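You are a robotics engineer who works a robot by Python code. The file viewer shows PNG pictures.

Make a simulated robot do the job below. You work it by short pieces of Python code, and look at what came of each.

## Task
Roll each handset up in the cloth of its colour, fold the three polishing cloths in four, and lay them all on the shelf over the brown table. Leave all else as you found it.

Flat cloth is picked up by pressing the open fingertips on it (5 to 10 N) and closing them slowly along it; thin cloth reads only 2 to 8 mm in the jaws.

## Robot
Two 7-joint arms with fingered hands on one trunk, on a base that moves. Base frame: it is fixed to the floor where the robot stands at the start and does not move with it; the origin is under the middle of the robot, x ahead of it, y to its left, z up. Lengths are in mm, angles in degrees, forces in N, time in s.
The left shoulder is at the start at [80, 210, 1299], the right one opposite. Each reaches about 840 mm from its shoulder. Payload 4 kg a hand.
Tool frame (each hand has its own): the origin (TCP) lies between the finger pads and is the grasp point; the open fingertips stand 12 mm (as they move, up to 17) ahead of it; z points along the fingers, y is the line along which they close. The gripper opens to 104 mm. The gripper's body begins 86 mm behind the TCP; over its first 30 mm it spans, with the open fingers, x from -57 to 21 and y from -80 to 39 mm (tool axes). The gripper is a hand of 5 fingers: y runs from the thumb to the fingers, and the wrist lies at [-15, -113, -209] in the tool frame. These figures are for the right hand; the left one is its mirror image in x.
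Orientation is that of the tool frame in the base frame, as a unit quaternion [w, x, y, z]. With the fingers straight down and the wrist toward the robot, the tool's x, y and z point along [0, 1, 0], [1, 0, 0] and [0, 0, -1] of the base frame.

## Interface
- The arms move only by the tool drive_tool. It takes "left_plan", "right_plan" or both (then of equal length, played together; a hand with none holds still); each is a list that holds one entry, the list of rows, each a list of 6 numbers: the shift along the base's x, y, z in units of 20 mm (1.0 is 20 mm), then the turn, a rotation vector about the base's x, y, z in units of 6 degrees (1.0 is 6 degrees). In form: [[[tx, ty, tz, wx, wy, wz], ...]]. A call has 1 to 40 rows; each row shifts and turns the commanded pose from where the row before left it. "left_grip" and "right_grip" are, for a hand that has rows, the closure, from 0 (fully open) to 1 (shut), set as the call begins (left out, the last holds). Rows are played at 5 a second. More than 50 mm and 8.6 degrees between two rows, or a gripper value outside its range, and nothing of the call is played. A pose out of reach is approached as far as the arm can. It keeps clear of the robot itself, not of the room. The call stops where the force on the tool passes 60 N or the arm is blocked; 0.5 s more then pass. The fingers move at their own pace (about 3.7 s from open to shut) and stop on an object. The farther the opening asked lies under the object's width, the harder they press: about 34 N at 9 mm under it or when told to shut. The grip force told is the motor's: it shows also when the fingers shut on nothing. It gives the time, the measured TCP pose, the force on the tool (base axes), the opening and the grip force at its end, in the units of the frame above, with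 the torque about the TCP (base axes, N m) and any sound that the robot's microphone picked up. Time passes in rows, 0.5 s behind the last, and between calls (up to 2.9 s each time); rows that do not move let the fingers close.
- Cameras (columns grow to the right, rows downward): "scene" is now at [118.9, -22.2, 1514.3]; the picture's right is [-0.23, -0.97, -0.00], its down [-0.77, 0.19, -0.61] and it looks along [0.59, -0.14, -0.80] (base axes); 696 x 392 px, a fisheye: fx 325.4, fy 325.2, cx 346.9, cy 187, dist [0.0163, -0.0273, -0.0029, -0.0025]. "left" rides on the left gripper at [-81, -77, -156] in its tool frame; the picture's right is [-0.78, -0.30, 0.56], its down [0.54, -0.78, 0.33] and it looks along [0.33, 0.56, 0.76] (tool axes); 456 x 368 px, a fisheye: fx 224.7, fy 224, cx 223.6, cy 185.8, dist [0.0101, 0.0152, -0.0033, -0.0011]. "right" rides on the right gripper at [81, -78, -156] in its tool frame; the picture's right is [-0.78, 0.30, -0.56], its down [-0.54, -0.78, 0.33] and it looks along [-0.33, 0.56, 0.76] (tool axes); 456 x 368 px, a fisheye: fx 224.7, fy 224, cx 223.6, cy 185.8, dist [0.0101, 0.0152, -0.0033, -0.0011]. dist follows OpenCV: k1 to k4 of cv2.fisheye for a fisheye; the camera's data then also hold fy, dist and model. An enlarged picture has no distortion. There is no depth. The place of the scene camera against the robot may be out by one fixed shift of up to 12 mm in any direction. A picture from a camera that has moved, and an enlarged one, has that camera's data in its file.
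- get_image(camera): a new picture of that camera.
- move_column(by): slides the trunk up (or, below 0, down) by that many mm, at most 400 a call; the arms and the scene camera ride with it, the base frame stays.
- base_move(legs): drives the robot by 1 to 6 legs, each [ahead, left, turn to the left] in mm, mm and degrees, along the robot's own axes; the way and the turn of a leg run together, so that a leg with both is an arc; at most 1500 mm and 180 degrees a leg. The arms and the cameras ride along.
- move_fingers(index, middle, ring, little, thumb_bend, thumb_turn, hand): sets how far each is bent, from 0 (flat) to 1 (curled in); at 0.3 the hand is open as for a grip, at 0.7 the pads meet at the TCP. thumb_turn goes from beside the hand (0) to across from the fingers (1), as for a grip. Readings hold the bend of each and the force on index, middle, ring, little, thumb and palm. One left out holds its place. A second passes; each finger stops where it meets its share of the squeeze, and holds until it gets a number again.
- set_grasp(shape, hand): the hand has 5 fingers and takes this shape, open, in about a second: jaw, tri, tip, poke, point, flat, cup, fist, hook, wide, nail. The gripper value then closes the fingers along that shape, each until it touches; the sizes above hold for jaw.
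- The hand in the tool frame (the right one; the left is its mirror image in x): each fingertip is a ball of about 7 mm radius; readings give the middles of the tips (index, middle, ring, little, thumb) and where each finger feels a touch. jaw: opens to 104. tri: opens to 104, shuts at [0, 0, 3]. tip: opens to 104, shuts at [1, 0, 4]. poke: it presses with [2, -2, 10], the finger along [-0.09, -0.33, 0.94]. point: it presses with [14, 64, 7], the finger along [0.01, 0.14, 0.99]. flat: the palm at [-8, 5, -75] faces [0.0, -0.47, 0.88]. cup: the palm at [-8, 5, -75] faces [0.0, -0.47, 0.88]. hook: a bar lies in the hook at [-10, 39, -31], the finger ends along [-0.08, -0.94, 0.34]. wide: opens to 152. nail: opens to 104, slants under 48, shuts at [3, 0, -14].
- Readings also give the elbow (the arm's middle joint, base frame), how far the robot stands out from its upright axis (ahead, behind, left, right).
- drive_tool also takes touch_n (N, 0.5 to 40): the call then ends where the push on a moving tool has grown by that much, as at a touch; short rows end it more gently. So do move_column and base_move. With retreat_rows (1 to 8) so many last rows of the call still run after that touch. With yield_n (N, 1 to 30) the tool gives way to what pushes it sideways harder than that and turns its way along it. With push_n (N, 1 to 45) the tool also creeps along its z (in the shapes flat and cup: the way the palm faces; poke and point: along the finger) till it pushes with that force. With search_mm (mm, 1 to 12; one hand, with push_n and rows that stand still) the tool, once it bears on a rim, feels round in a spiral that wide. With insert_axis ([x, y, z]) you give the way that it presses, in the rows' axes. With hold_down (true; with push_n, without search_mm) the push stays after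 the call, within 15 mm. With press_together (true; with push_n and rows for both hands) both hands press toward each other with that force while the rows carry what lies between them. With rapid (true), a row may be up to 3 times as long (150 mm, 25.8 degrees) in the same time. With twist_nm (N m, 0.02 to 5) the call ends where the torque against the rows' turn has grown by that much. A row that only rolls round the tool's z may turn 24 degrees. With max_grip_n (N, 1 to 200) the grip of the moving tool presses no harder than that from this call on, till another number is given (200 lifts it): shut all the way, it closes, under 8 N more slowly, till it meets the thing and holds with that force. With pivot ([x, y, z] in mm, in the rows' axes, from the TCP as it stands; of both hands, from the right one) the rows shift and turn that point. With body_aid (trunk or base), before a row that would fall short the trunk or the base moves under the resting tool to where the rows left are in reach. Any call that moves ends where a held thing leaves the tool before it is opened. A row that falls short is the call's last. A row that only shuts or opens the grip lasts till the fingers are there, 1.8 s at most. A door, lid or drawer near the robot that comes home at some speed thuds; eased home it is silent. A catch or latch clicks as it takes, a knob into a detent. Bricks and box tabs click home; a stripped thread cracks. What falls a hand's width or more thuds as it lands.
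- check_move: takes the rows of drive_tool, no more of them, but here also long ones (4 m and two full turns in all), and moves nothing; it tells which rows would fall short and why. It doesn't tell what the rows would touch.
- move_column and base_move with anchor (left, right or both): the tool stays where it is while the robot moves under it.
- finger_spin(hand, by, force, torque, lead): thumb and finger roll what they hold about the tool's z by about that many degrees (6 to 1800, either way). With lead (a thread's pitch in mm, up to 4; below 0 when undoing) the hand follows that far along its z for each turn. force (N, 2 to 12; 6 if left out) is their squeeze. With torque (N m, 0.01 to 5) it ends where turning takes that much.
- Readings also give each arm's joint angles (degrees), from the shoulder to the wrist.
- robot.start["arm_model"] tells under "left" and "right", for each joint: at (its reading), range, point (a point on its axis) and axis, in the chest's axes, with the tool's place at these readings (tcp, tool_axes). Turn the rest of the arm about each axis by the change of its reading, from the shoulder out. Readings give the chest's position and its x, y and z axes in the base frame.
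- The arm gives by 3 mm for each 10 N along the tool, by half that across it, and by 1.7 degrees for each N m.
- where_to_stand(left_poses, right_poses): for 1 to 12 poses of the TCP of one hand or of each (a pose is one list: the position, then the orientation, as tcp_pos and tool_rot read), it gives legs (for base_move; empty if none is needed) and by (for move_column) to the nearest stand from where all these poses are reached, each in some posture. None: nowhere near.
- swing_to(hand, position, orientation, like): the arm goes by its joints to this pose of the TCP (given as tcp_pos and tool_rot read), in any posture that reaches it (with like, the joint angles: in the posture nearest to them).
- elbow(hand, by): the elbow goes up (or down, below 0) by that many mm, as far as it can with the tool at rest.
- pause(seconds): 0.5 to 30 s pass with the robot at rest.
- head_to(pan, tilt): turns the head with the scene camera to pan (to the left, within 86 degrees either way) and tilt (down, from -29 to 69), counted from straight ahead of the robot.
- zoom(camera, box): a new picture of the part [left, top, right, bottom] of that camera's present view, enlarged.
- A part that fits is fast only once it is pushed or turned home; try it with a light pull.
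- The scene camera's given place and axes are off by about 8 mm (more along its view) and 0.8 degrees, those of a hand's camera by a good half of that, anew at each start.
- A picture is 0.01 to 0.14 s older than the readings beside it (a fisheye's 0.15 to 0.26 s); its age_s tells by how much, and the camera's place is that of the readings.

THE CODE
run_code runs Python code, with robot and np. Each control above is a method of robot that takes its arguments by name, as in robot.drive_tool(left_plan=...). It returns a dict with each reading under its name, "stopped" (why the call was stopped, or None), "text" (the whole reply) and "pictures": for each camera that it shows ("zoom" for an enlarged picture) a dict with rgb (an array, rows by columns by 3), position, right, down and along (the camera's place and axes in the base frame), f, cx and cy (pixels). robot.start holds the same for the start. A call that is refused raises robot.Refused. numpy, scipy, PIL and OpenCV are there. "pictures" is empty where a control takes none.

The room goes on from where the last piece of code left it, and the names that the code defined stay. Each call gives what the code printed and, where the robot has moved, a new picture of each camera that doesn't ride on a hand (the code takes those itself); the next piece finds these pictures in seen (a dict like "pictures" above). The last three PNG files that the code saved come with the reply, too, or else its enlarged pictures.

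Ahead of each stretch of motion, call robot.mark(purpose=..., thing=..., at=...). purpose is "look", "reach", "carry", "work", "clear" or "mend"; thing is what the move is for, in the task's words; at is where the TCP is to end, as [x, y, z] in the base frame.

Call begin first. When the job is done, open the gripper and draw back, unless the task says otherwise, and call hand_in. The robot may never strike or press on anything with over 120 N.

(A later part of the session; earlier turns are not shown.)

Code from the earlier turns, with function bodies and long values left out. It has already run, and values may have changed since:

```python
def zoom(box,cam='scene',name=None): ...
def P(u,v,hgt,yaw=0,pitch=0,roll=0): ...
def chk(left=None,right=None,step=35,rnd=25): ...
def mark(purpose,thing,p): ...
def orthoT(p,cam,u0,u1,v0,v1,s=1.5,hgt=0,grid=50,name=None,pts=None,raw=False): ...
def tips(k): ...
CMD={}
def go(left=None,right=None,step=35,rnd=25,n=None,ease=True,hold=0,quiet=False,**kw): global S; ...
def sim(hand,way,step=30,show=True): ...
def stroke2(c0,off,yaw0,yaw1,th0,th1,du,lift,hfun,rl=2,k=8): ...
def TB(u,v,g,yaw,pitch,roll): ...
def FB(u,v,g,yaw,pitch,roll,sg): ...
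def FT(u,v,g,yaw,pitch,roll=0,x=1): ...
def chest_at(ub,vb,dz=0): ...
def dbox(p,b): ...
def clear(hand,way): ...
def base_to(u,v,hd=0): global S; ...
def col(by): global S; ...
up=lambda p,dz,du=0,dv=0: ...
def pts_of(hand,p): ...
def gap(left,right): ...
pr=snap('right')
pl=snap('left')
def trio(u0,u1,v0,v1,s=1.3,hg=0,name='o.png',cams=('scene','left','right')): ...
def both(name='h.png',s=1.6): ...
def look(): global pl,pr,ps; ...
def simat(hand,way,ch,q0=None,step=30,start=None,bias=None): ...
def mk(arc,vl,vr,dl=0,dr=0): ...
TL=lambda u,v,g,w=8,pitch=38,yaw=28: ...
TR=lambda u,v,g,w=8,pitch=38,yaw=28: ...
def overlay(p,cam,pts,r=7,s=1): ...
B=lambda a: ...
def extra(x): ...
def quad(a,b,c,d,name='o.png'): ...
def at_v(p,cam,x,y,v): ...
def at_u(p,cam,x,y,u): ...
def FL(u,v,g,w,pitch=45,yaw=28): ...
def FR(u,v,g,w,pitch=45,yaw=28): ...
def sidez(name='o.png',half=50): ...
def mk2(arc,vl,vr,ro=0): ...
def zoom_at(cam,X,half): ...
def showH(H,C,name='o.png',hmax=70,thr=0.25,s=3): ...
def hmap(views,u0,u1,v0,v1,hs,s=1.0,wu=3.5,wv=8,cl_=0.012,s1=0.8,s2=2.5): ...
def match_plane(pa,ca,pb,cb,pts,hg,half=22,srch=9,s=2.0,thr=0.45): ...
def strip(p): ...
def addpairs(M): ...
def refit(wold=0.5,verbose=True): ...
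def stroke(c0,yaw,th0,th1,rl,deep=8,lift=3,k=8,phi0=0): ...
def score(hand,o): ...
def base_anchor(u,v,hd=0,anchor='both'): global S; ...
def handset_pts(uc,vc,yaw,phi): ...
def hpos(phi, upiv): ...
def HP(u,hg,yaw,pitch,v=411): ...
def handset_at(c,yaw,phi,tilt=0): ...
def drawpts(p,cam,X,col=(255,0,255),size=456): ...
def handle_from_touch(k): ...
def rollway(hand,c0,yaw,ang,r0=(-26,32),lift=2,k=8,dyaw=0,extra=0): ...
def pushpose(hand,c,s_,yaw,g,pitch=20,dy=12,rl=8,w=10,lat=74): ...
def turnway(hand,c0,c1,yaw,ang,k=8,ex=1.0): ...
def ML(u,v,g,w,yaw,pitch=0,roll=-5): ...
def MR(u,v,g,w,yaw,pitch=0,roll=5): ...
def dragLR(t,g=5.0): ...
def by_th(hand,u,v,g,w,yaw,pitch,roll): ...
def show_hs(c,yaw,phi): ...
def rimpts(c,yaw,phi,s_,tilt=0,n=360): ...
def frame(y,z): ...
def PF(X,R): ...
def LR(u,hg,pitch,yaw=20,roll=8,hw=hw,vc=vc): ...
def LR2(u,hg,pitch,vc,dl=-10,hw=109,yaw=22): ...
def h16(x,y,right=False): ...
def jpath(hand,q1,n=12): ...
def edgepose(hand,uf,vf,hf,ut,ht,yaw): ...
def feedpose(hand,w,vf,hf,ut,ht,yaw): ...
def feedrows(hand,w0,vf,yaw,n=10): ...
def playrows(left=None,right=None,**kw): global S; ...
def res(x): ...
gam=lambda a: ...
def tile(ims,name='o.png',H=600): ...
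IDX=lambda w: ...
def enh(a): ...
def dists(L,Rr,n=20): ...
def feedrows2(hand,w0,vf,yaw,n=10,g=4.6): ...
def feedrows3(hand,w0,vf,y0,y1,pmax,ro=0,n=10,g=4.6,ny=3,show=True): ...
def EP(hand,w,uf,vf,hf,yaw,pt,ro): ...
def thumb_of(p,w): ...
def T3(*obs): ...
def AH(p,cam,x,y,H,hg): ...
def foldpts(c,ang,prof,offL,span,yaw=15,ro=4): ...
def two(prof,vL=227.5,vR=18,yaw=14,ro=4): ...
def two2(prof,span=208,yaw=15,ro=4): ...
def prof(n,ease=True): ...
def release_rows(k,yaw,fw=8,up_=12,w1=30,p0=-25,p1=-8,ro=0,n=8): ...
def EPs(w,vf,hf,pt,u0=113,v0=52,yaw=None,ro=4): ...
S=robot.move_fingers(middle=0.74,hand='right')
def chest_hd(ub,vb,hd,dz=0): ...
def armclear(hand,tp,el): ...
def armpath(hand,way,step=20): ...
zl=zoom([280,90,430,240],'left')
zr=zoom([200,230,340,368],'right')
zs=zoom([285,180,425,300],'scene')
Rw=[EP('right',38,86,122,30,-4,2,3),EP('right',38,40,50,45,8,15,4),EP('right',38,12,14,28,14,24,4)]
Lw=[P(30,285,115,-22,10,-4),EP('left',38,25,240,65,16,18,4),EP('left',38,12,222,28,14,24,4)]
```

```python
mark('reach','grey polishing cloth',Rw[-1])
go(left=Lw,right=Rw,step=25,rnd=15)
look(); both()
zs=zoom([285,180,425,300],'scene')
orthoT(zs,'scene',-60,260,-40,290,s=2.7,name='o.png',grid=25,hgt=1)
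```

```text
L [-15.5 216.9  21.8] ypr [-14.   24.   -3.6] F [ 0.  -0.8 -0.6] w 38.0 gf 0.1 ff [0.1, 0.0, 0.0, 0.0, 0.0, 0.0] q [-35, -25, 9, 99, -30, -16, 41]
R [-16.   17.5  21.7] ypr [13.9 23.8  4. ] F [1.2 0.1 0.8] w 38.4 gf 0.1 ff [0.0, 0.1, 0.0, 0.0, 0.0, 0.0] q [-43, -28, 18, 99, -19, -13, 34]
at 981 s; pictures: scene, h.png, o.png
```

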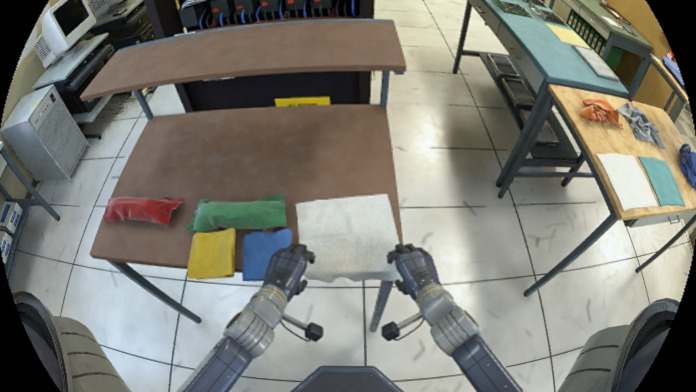

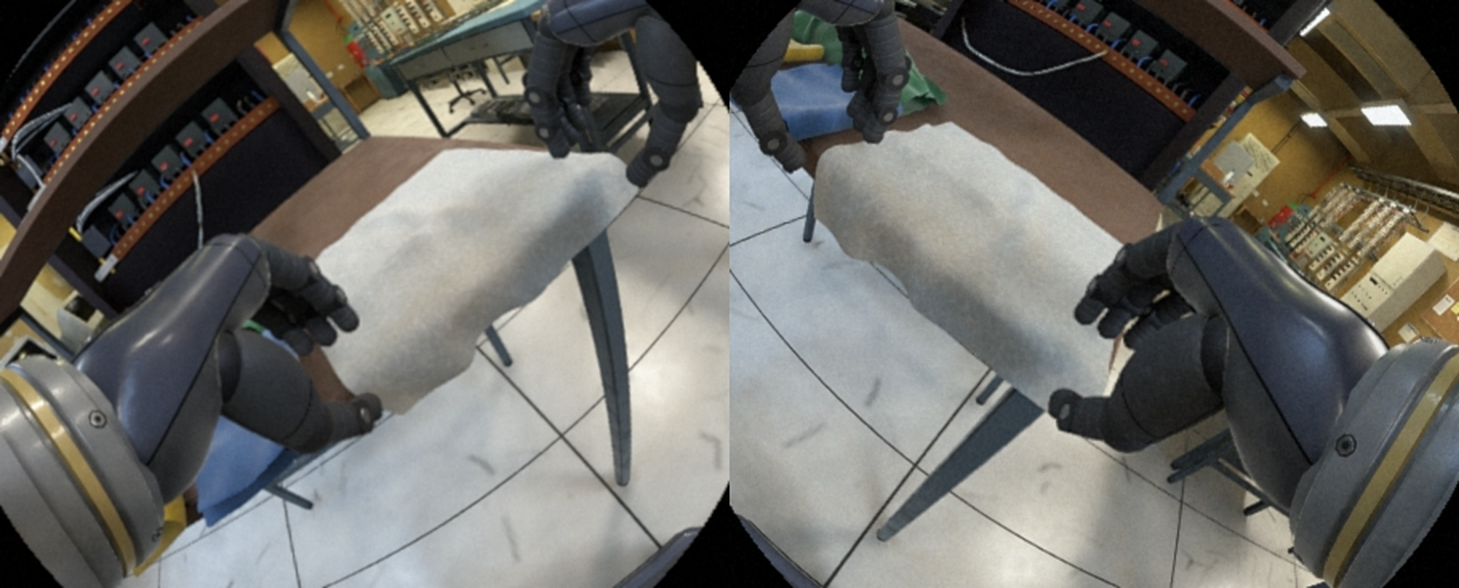

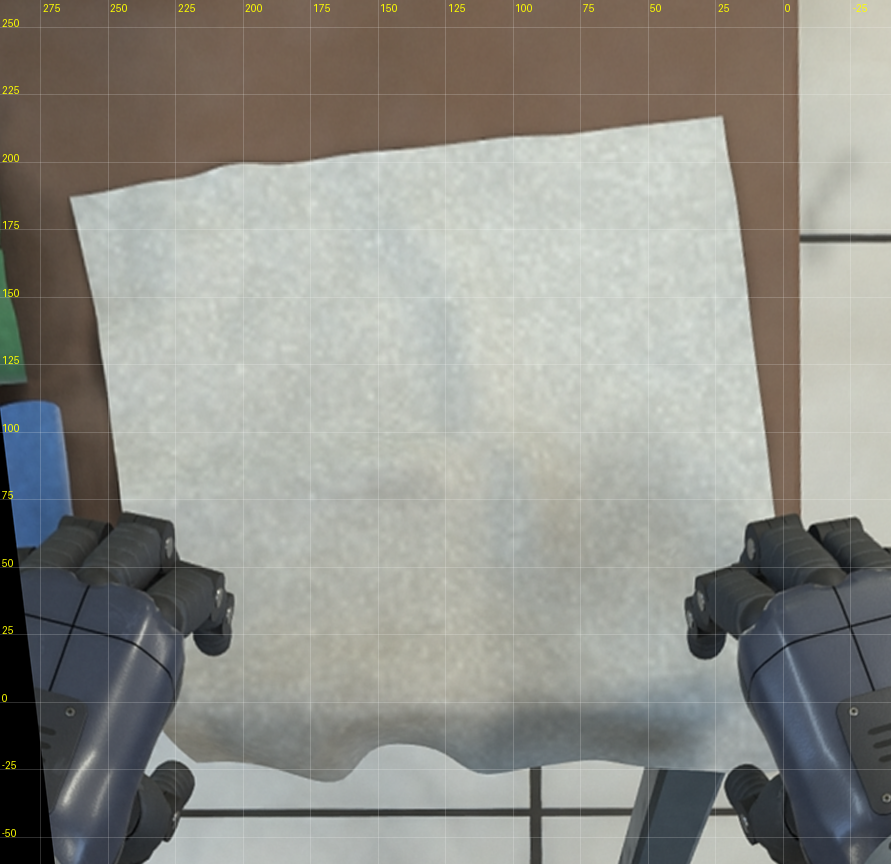

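```python
Lw=[EP('left',38,10,224,14,14,8,3),EP('left',38,8,224,4.8,14,0,3)]; Rw=[EP('right',38,10,13,14,14,14,3),EP('right',38,8,13,4.8,14,8,3)]
L2=[EP('left',38,28,226,4.8,14,-3,3),EP('left',38,56,229,4.8,14,-4,3)]; R2=[EP('right',38,16,13,4.8,14,8,3),EP('right',38,27,14,4.8,14,8,3)]
sim('left',Lw+L2); sim('right',Rw+R2)
mark('work','grey polishing cloth',L2[-1])
go(left=Lw,right=Rw,n=5,rnd=5)
go(left=L2,right=R2,n=7,rnd=5)
look(); both()
zs=zoom([285,180,425,300],'scene')
orthoT(zs,'scene',-60,260,-40,290,s=2.7,name='o.png',grid=25,hgt=1)
```

```text
end [-55.   1.  42.  92.   2. -60.  -0.   0.] min [-57. -25.  10.  92. -28. -60.  -0.   0.] max [-37.   1.  42. 102.   3. -16.  40.   0.] elbow [-351.5  343.8  191.9]
end [-67. -20.  39.  98.   2. -38.  19.   0.] min [-67. -28.  19.  98. -18. -38.  19.   0.] max [-44. -20.  39. 101.   2. -13.  34.   0.] elbow [-398.4 -179.9  216.3]
L [-19.8 217.8  11.7] ypr [-14.2   0.1  -3. ] F [0.9 0.6 2.6] w 38.4 gf 0.1 ff [0.0, 0.0, 0.0, 0.0, 0.0, 0.1] q [-56, -14, 30, 101, 0, -52, 17]
R [-19.5  17.4   8.8] ypr [14.3  8.6  3. ] F [ 2.  -1.1  6.5] w 39.1 gf 0.0 ff [0.0, 0.0, 0.0, 0.0, 0.1, 0.0] q [-61, -24, 32, 101, -1, -37, 23]
L [ 27.5 222.4  13.9] ypr [-14.   -4.   -2.9] F [-2.4  0.1  2.7] w 38.4 gf 0.1 ff [0.1, 0.0, 0.0, 0.1, 0.0, 0.0] q [-52, 0, 39, 93, 2, -60, 1]
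R [-1.6 18.1  9.1] ypr [14.3  8.7  3. ] F [-2.7 -1.8  7. ] w 38.4 gf 0.0 ff [0.0, 0.0, 0.1, 0.0, 0.1, 0.1] q [-63, -20, 37, 99, 2, -38, 18]
at 984 s; pictures: scene, h.png, o.png
```

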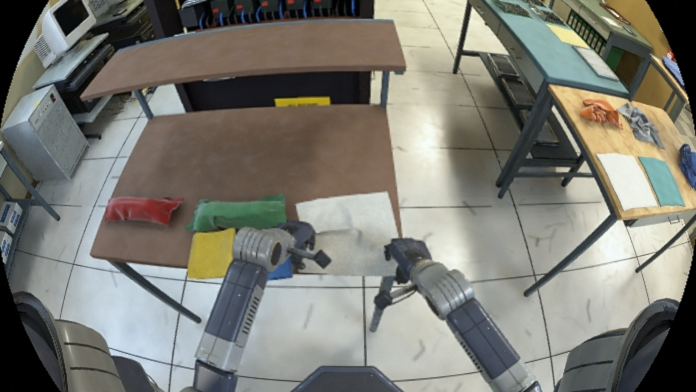

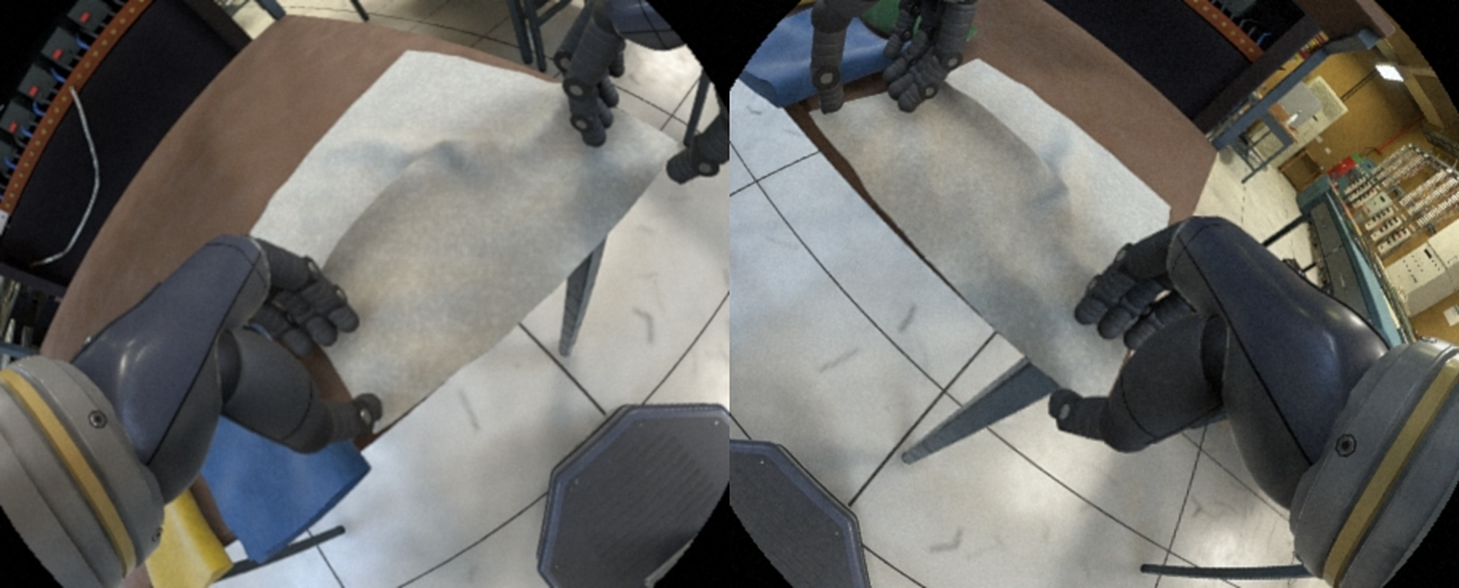

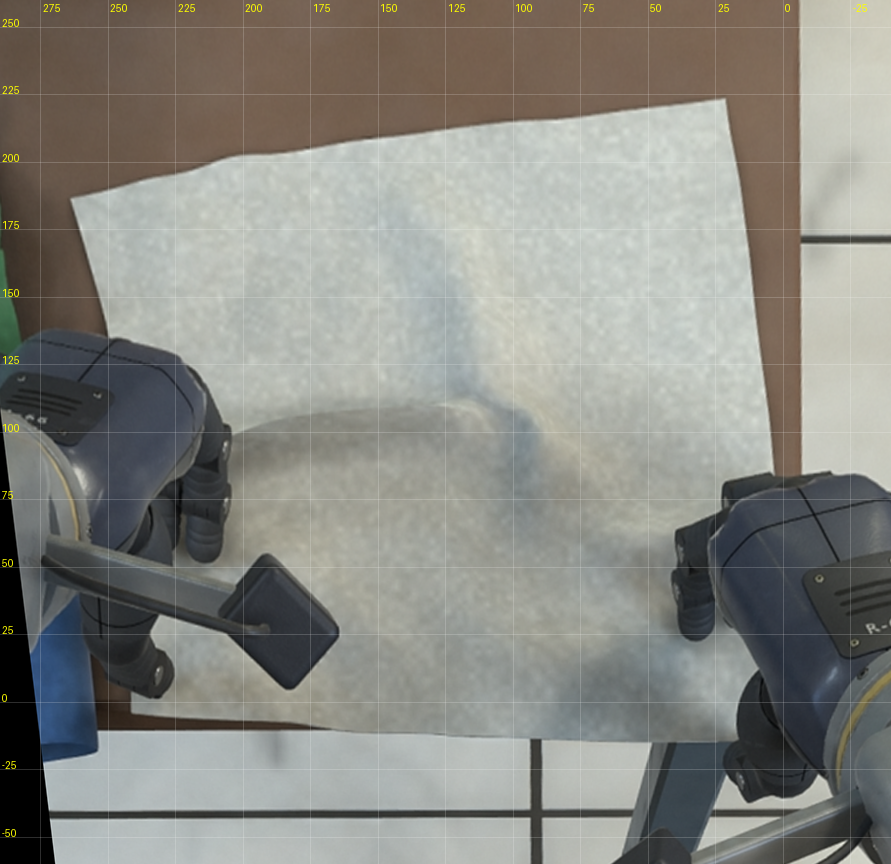

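```python
print('G0',T3((pr,'right',809-730,113,589),(zs,'scene',0,0,589))[0] if 0 else AH(pr,'right',809-730,113,589,1.5),'G1',AH(pl,'left',684,144,589,0))
Lw=[EP('left',38,52,229,13,14,-1,3),EP('left',38,24,231,13,14,10,4),EP('left',38,20,231,4.6,14,18,4)]
Rw=[EP('right',38,25,13,13,14,12,3),EP('right',38,11,9,13,14,22,4),EP('right',38,9,8,4.6,14,25,4)]
mark('reach','grey polishing cloth',Lw[-1])
go(left=Lw,right=Rw,n=5,rnd=4)
look(); both()
zs=zoom([285,180,425,300],'scene')
orthoT(zs,'scene',-60,260,-40,290,s=2.7,name='o.png',grid=25,hgt=1)
```

```text
G0 [ -8.1 241.1   1.5] G1 [-19.9  -8.4   0. ]
L [ -8.6 225.5   4. ] ypr [-13.9  18.4  -4. ] F [0.6 0.7 1.8] w 39.1 gf 0.1 ff [0.1, 0.1, 0.1, 0.0, 0.0, 0.0] q [-47, -23, 19, 97, -16, -22, 33]
R [-18.9  11.9   0.7] ypr [14.  25.3  3.9] F [ 0.5 -1.2  4.7] w 39.5 gf 0.0 ff [0.0, 0.0, 0.0, 0.0, 0.1, 0.0] q [-38, -27, 16, 94, -22, -6, 35]
at 986 s; pictures: scene, h.png, o.png
```

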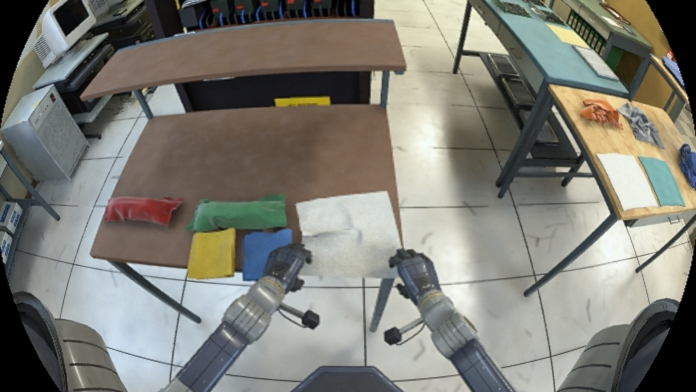

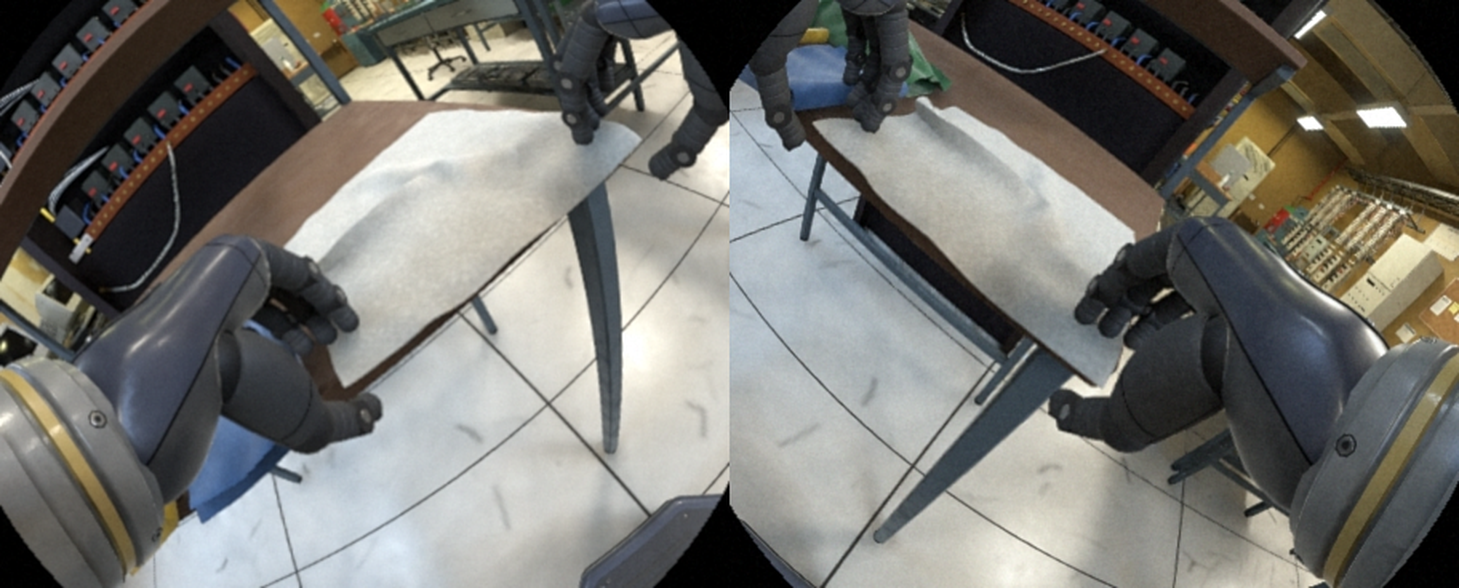

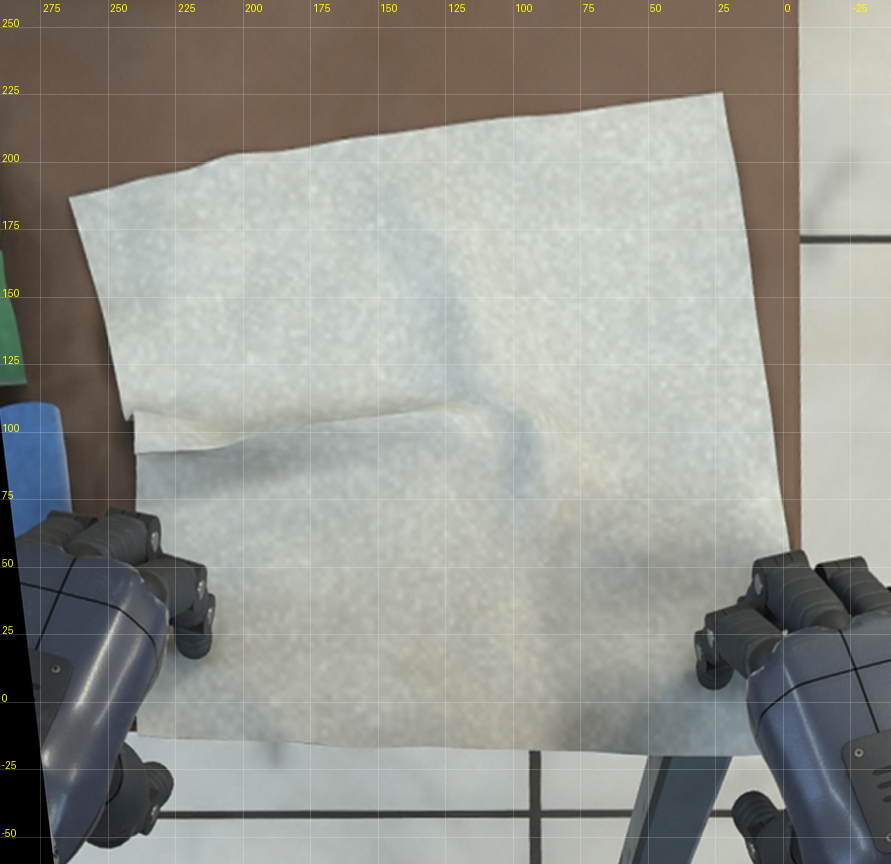

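```python
print('G0',T3((pl,'left',346,389,589),(pr,'right',812-730,122,589)),'G1',T3((pl,'left',642,140,589),(pr,'right',1102-730,389,589)))
print(tips('left').round(1)[[0,1,4]],tips('right').round(1)[[0,1,4]])
```

```text
G0 (array([-20.2, 235.7,   3. ]), array([0.2, 0.2])) G1 (array([-20.9,  -5.8,  -6.8]), array([1.1, 1.1]))
[[ 15.3 213.9   8.8]
 [ 20.1 229.7   7.2]
 [-32.4 231.7  -7.9]] [[  3.7  23.5   8.4]
 [ 10.3   8.    8.7]
 [-41.6   8.  -13.7]]
at 986 s; pictures: none, as the robot has not moved
```

```python
Lw=[EP('left',38,17,229,12,14,24,4),EP('left',38,10,226,11,14,34,4),EP('left',38,9,226,4.6,14,40,4)]
Rw=[EP('right',38,8,8,4.6,14,30,4),EP('right',38,7.5,7,4.6,14,36,4),EP('right',38,7.5,6,4.6,14,41,4)]
sched3=[(33,9,4.5,43),(27.4,8.5,4.5,44),(21.8,7,4.5,44),(16.2,5,4.5,44),(10.6,2,4.8,44),(5,-2,5.2,43),(-.6,-6,6,42),(-1,-8,7.5,41)]+[(-1,-8,9,40)]*4
L2=[EP('left',w,uf,227,hf,14,pt,4) for w,uf,hf,pt in sched3]; R2=[EP('right',w,uf-1.5,5,hf,14,pt,4) for w,uf,hf,pt in sched3]
sim('left',Lw+L2); sim('right',Rw+R2)
go(left=Lw,right=Rw,n=5,rnd=3)
look(); both()
print('tips',tips('left').round(1)[[0,1,4]],tips('right').round(1)[[0,1,4]])
```

```text
end [ 10. -28. -13.  85. -41.  22.  33.   0.] min [-49. -28. -14.  79. -42. -22.  28.   0.] max [ 15. -22.  20.  96. -15.  29.  43.   0.] elbow [-490.3  320.6  235. ]
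end [-10. -27.   2.  85. -28.  21.  28.   0.] min [-40. -27.   2.  79. -28.  -7.  25.   0.] max [ -7. -24.  17.  93. -21.  28.  35.   0.] elbow [-491.1 -102.2  233.8]
L [-17.1 220.1  -6.7] ypr [-14.3  40.3  -3.8] F [-0.5 -0.   1.6] w 39.5 gf 0.1 ff [0.0, 0.1, 0.1, 0.0, 0.0, 0.0] q [10, -26, -12, 81, -37, 24, 28]
R [-17.2  11.3  -5.7] ypr [14.4 41.7  3.7] F [-1.4 -1.   5.7] w 38.4 gf 0.0 ff [0.0, 0.1, 0.1, 0.0, 0.0, 0.1] q [-10, -25, 3, 80, -24, 26, 24]
tips [[  3.2 209.3   7.5]
 [  8.6 225.    6.3]
 [-34.8 225.  -26.9]] [[  2.2  22.2   8.6]
 [  7.3   6.9   8.7]
 [-35.1   8.5 -26.1]]
at 987 s; pictures: scene, h.png
```

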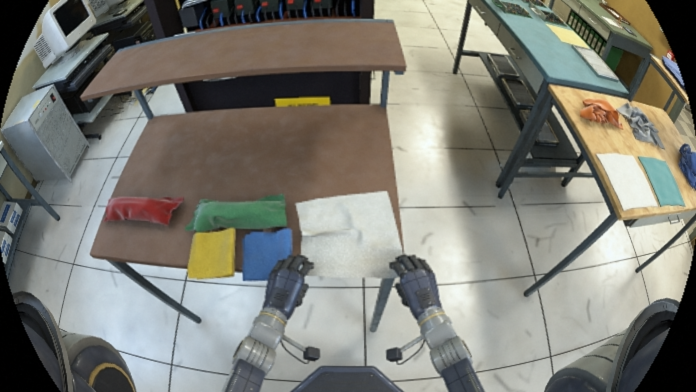

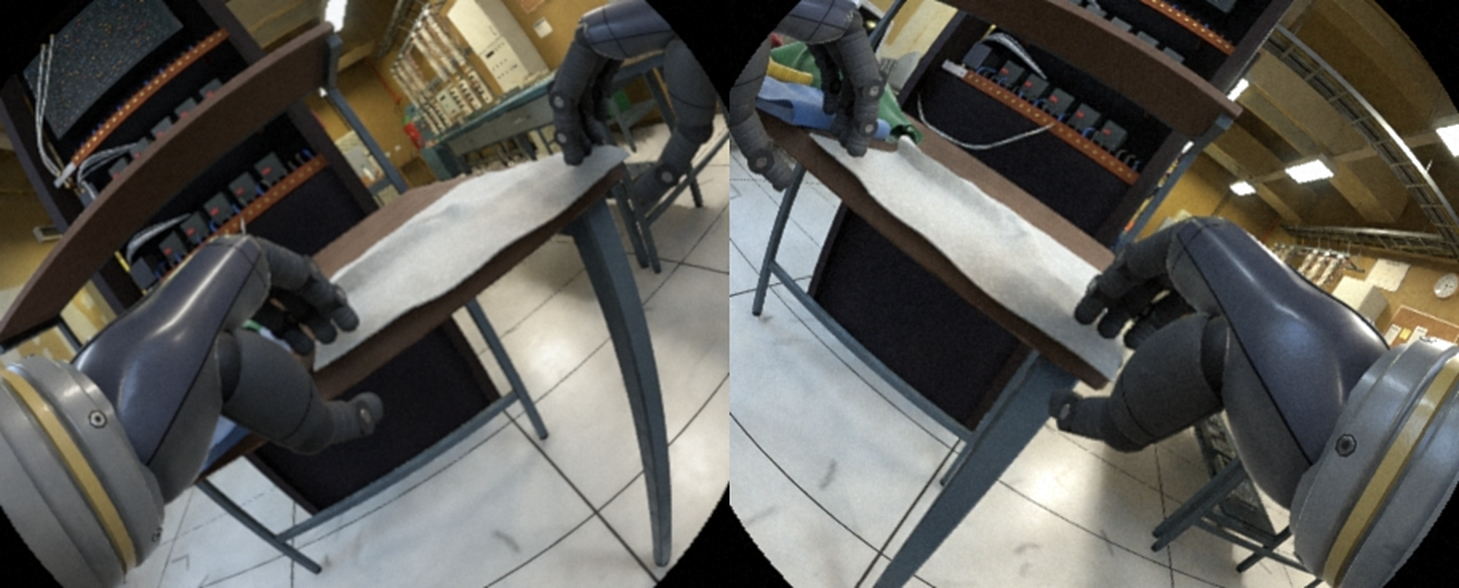

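```python
print('G0',T3((pl,'left',313,372,589),(pr,'right',808-730,134,589)),'G1',T3((pl,'left',626,157,589),(pr,'right',1112-730,381,589)))
mark('reach','grey polishing cloth',R2[-1])
playrows(left=L2,right=R2,left_grip=1,right_grip=1,max_grip_n=11)
print(S['left_fingertips'],S['right_fingertips'])
look()
zl=zoom([150,170,270,280],'left'); zr=zoom([186,170,306,280],'right'); zl2=zoom([340,60,430,150],'left'); zr2=zoom([26,60,116,150],'right'); tile([zl,zr,zl2,zr2],'b.png',460)
```

```text
G0 (array([-15.4, 241. ,   0.8]), array([0., 0.])) G1 (array([-11.8,  -8.3, -10.5]), array([0.5, 0.5]))
L [-18.7 217.1   9.7] ypr [-14.   40.   -3.9] F [-0.3 -0.6  2.1] w 0.0 gf 10.7 ff [0.0, 0.0, 0.1, 0.0, 0.0, 0.0] q [8, -28, -12, 86, -37, 21, 29]
R [-20.8  12.7   8.8] ypr [14.1 40.2  4.1] F [ 0.9 -0.4  0.8] w 1.9 gf 10.8 ff [0.1, 0.0, 0.1, 0.0, 0.0, 0.1] q [-12, -27, 3, 86, -24, 21, 26]
[[-5.1, 3.1, 4.2], [11.0, 5.3, 4.3], [26.5, 13.7, -0.6], [41.6, 0.8, -12.1], [-0.6, -8.9, 4.2]] [[6.8, 4.8, 5.0], [-10.4, 20.4, 3.4], [-27.2, 6.0, 0.7], [-43.3, 8.8, -12.0], [-2.4, -3.9, 2.8]]
at 990 s; pictures: scene, b.png
```

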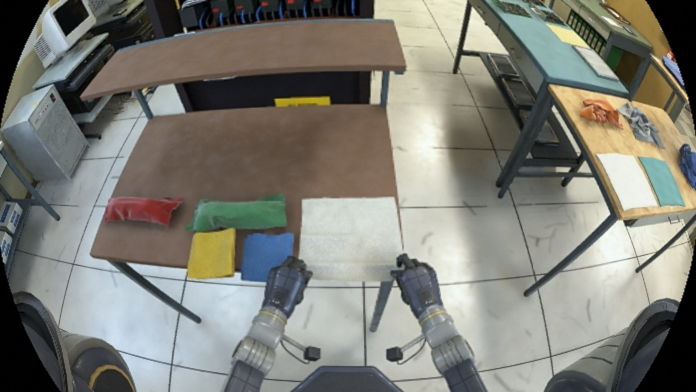

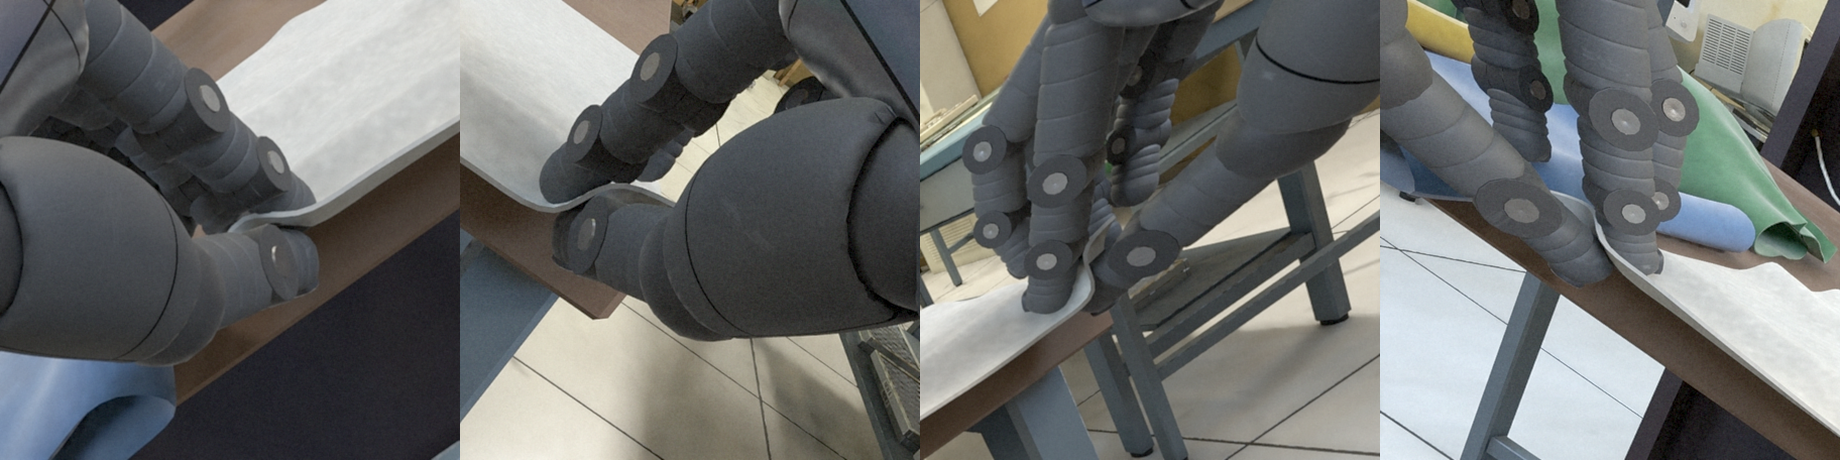

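```python
zs=zoom([285,180,425,300],'scene')
orthoT(zs,'scene',-60,260,-40,290,s=2.7,name='o.png',grid=25,hgt=1)
both()
```

```text
at 990 s; pictures: o.png, h.png
```

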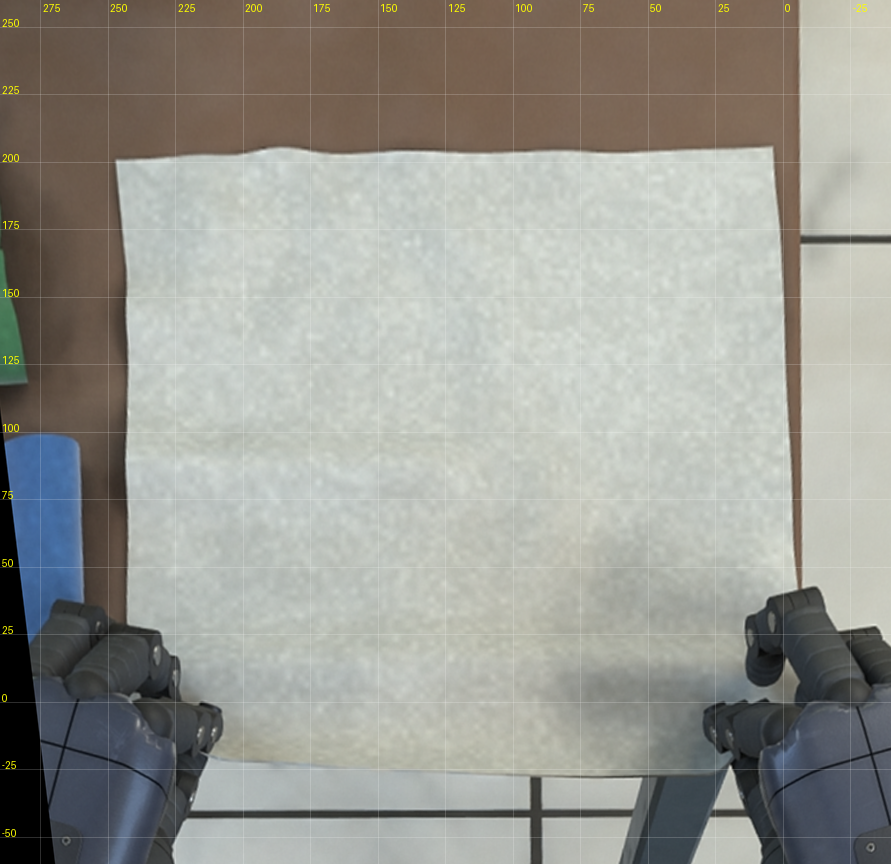

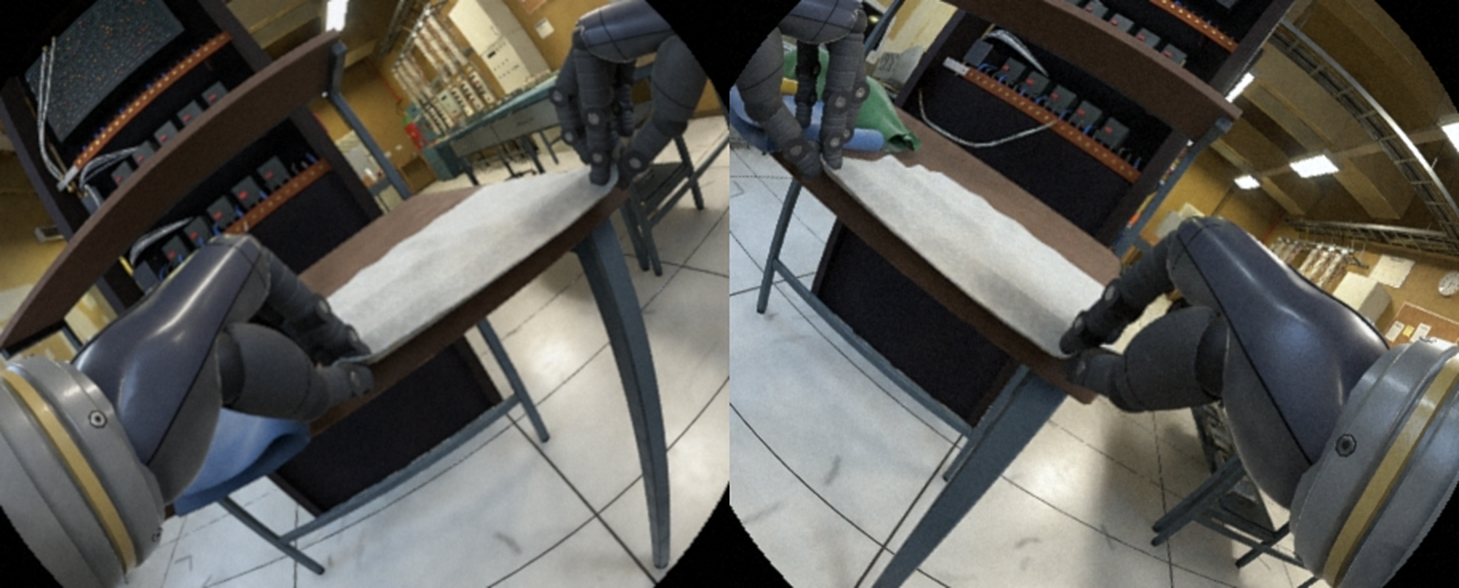

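```python
pr_=[(-12,217.5,50,36,14),(20,218.5,90,22,14),(75,220,105,5,14),(128,222,86,-10,15),(156,223,53,-19,16),(165,223,34,-23,16),(169,223,22,-25,16)]
Lw=[P(u,v,h_,-yl,p,-4) for u,v,h_,p,yl in pr_]; Rw=[P(u+(-2 if i==0 else 1),v-204.5,h_,14,p,4) for i,(u,v,h_,p,yl) in enumerate(pr_)]
sim('left',Lw); sim('right',Rw); gap(Lw,Rw)
```

```text
end [-25.  53.  52.  36. -32. -69. -19.   0.] min [-71. -28. -11.  36. -41. -75. -25.   0.] max [  8.  53.  64. 108.   4.  21.  45.   0.] elbow [-133.7  229.   301. ]
end [-107.  -51.   90.   72.   49.  -67.   35.  312.] min [-107.  -52.    3.   72.  -27.  -67.   13.    0.] max [-12. -19.  90. 108.  49.  20.  39. 312.] elbow [-292.7 -306.6  304.3]
hand gap min 23 at 30 end 23
at 990 s; pictures: none, as the robot has not moved
```

```python
r=chk(left=Lw,right=Rw,step=20,rnd=15)
o=sim('right',Rw,step=20,show=False); print(o.round().astype(int))
print([ (j['range']) for j in robot.start['arm_model']['right']['joints']] if 'joints' in robot.start['arm_model']['right'] else robot.start['arm_model']['right'].keys())
```

```text
every row is in reach
left fingertips at the last pose, as now bent (base frame): [[713.0, -72.0, 838.0], [728.0, -78.0, 836.0], [740.0, -93.0, 836.0], [757.0, -91.0, 851.0], [721.0, -63.0, 843.0]]
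right fingertips at the last pose, as now bent (base frame): [[522.0, -64.0, 837.0], [507.0, -81.0, 831.0], [489.0, -72.0, 839.0], [473.0, -82.0, 848.0], [510.0, -58.0, 842.0]]
[[ -12  -27    3   85  -24   20   26    0]
 [ -14  -28    4   88  -25   17   28    0]
 [ -20  -29    6   94  -26   10   31    0]
 [ -28  -29   11   99  -27    2   35    0]
 [ -42  -29   19  103  -24   -8   39    0]
 [ -57  -29   29  106  -17  -18   38    0]
 [ -68  -29   39  108   -8  -27   34    0]
 [ -77  -28   48  109    0  -35   29    0]
 [ -86  -25   59  108    7  -42   23    0]
 [ -95  -21   72  106   11  -50   16    0]
 [-107  -18   90  103   14  -57   12   21]
 [-107  -29   90  101   19  -60   23   87]
 [-107  -37   90   99   23  -62   29  129]
 [-107  -42   90   96   28  -63   33  164]
 [-107  -46   90   93   33  -65   35  195]
 [-107  -49   90   89   38  -66   36  223]
 [-107  -51   90   85   41  -66   36  248]
 [-107  -51   90   81   44  -67   36  272]
 [-107  -52   90   76   47  -67   35  294]
 [-107  -51   90   73   48  -67   35  306]
 [-107  -51   90   72   49  -67   35  312]]
dict_keys(['at', 'range', 'point', 'axis', 'slides', 'tcp', 'tool_axes'])
at 990 s; pictures: scene
```

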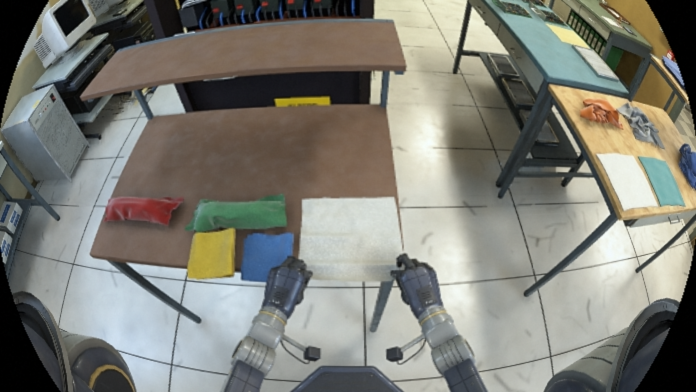

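```python
Lw=[P(u,v,h_,-yl,p,-5) for u,v,h_,p,yl in pr_]; Rw=[P(u+(-2 if i==0 else 1),v-204.5,h_,14,p,5) for i,(u,v,h_,p,yl) in enumerate(pr_)]
gap(Lw,Rw)
mark('work','grey polishing cloth',Rw[-1])
go(left=Lw,right=Rw,step=20,rnd=15)
look(); both()
orthoT(pl,'left',30,250,-20,300,s=2.6,name='o.png',grid=25,hgt=2); orthoT(pr,'right',30,250,-20,300,s=2.6,name='a.png',grid=25,hgt=2)
```

```text
hand gap min 28 at 30 end 28
L [169.2 222.   21.6] ypr [-16.1 -25.1  -5.1] F [ 1.5 -2.8 -0.5] w 0.0 gf 11.0 ff [0.0, 0.0, 0.0, 0.0, 0.0, 0.0] q [-24, 50, 44, 39, -25, -71, -17]
R [170.6  18.2  22. ] ypr [ 14.1 -25.    5. ] F [-0.7  4.   2.9] w 1.9 gf 10.7 ff [0.0, 0.0, 0.0, 0.0, 0.1, 0.0] q [-20, 48, 35, 39, -18, -72, -15]
at 995 s; pictures: scene, h.png, o.png, a.png
```

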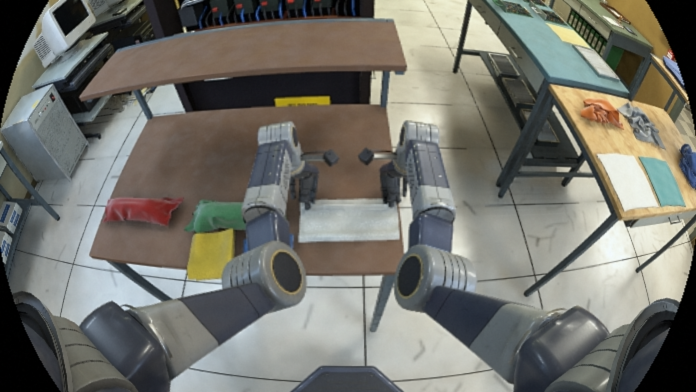

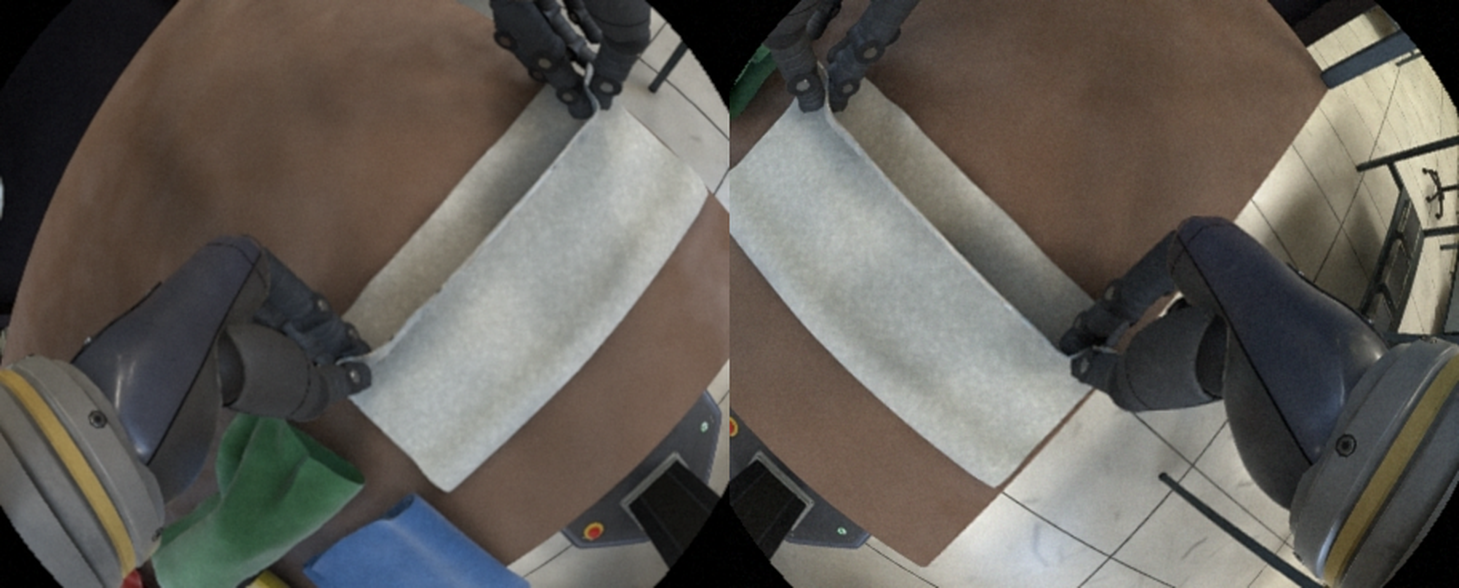

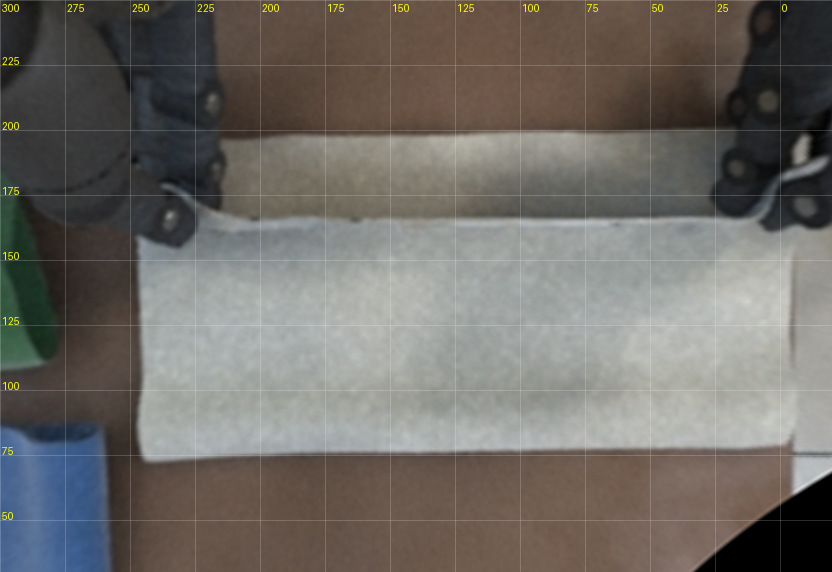

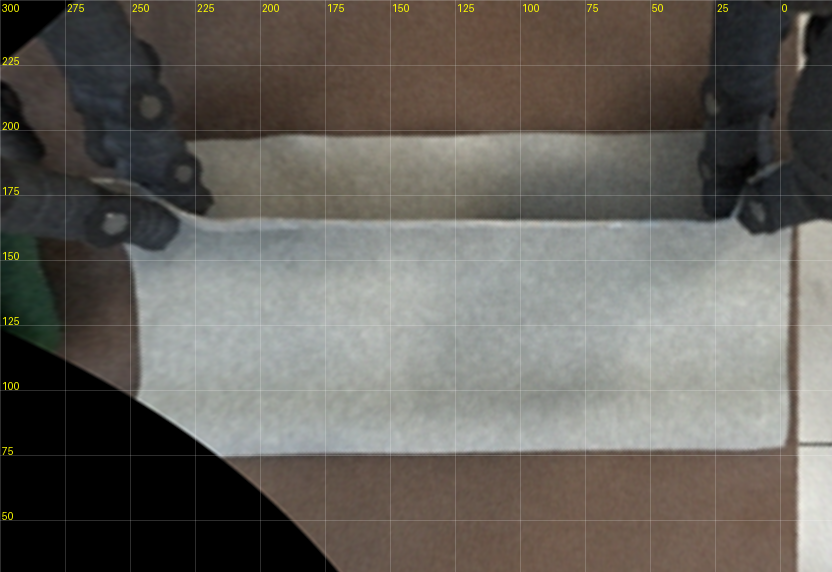

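```python
Lw=release_rows('left',-16,ro=-5,fw=13); Rw=release_rows('right',14,ro=5,fw=13)
mark('clear','grey polishing cloth',Rw[-1])
playrows(left=Lw,right=Rw,left_grip=1-32/104,right_grip=1-32/104)
look(); both()
orthoT(pl,'left',30,250,-20,300,s=2.6,name='o.png',grid=25,hgt=2); orthoT(pr,'right',30,250,-20,300,s=2.6,name='a.png',grid=25,hgt=2)
```

```text
L [197.  214.1  32.2] ypr [-16.   -8.2  -5. ] F [-0.3 -0.4 -1.6] w 31.9 gf 0.1 ff [0.1, 0.1, 0.1, 0.0, 0.0, 0.0] q [-31, 43, 49, 53, -15, -60, -25]
R [204.   23.7  31.7] ypr [14.1 -8.2  4.9] F [-1.  -1.6 -1. ] w 33.1 gf 0.1 ff [0.0, 0.1, 0.0, 0.0, 0.0, 0.0] q [-24, 42, 39, 51, -10, -60, -22]
at 997 s; pictures: scene, h.png, o.png, a.png
```

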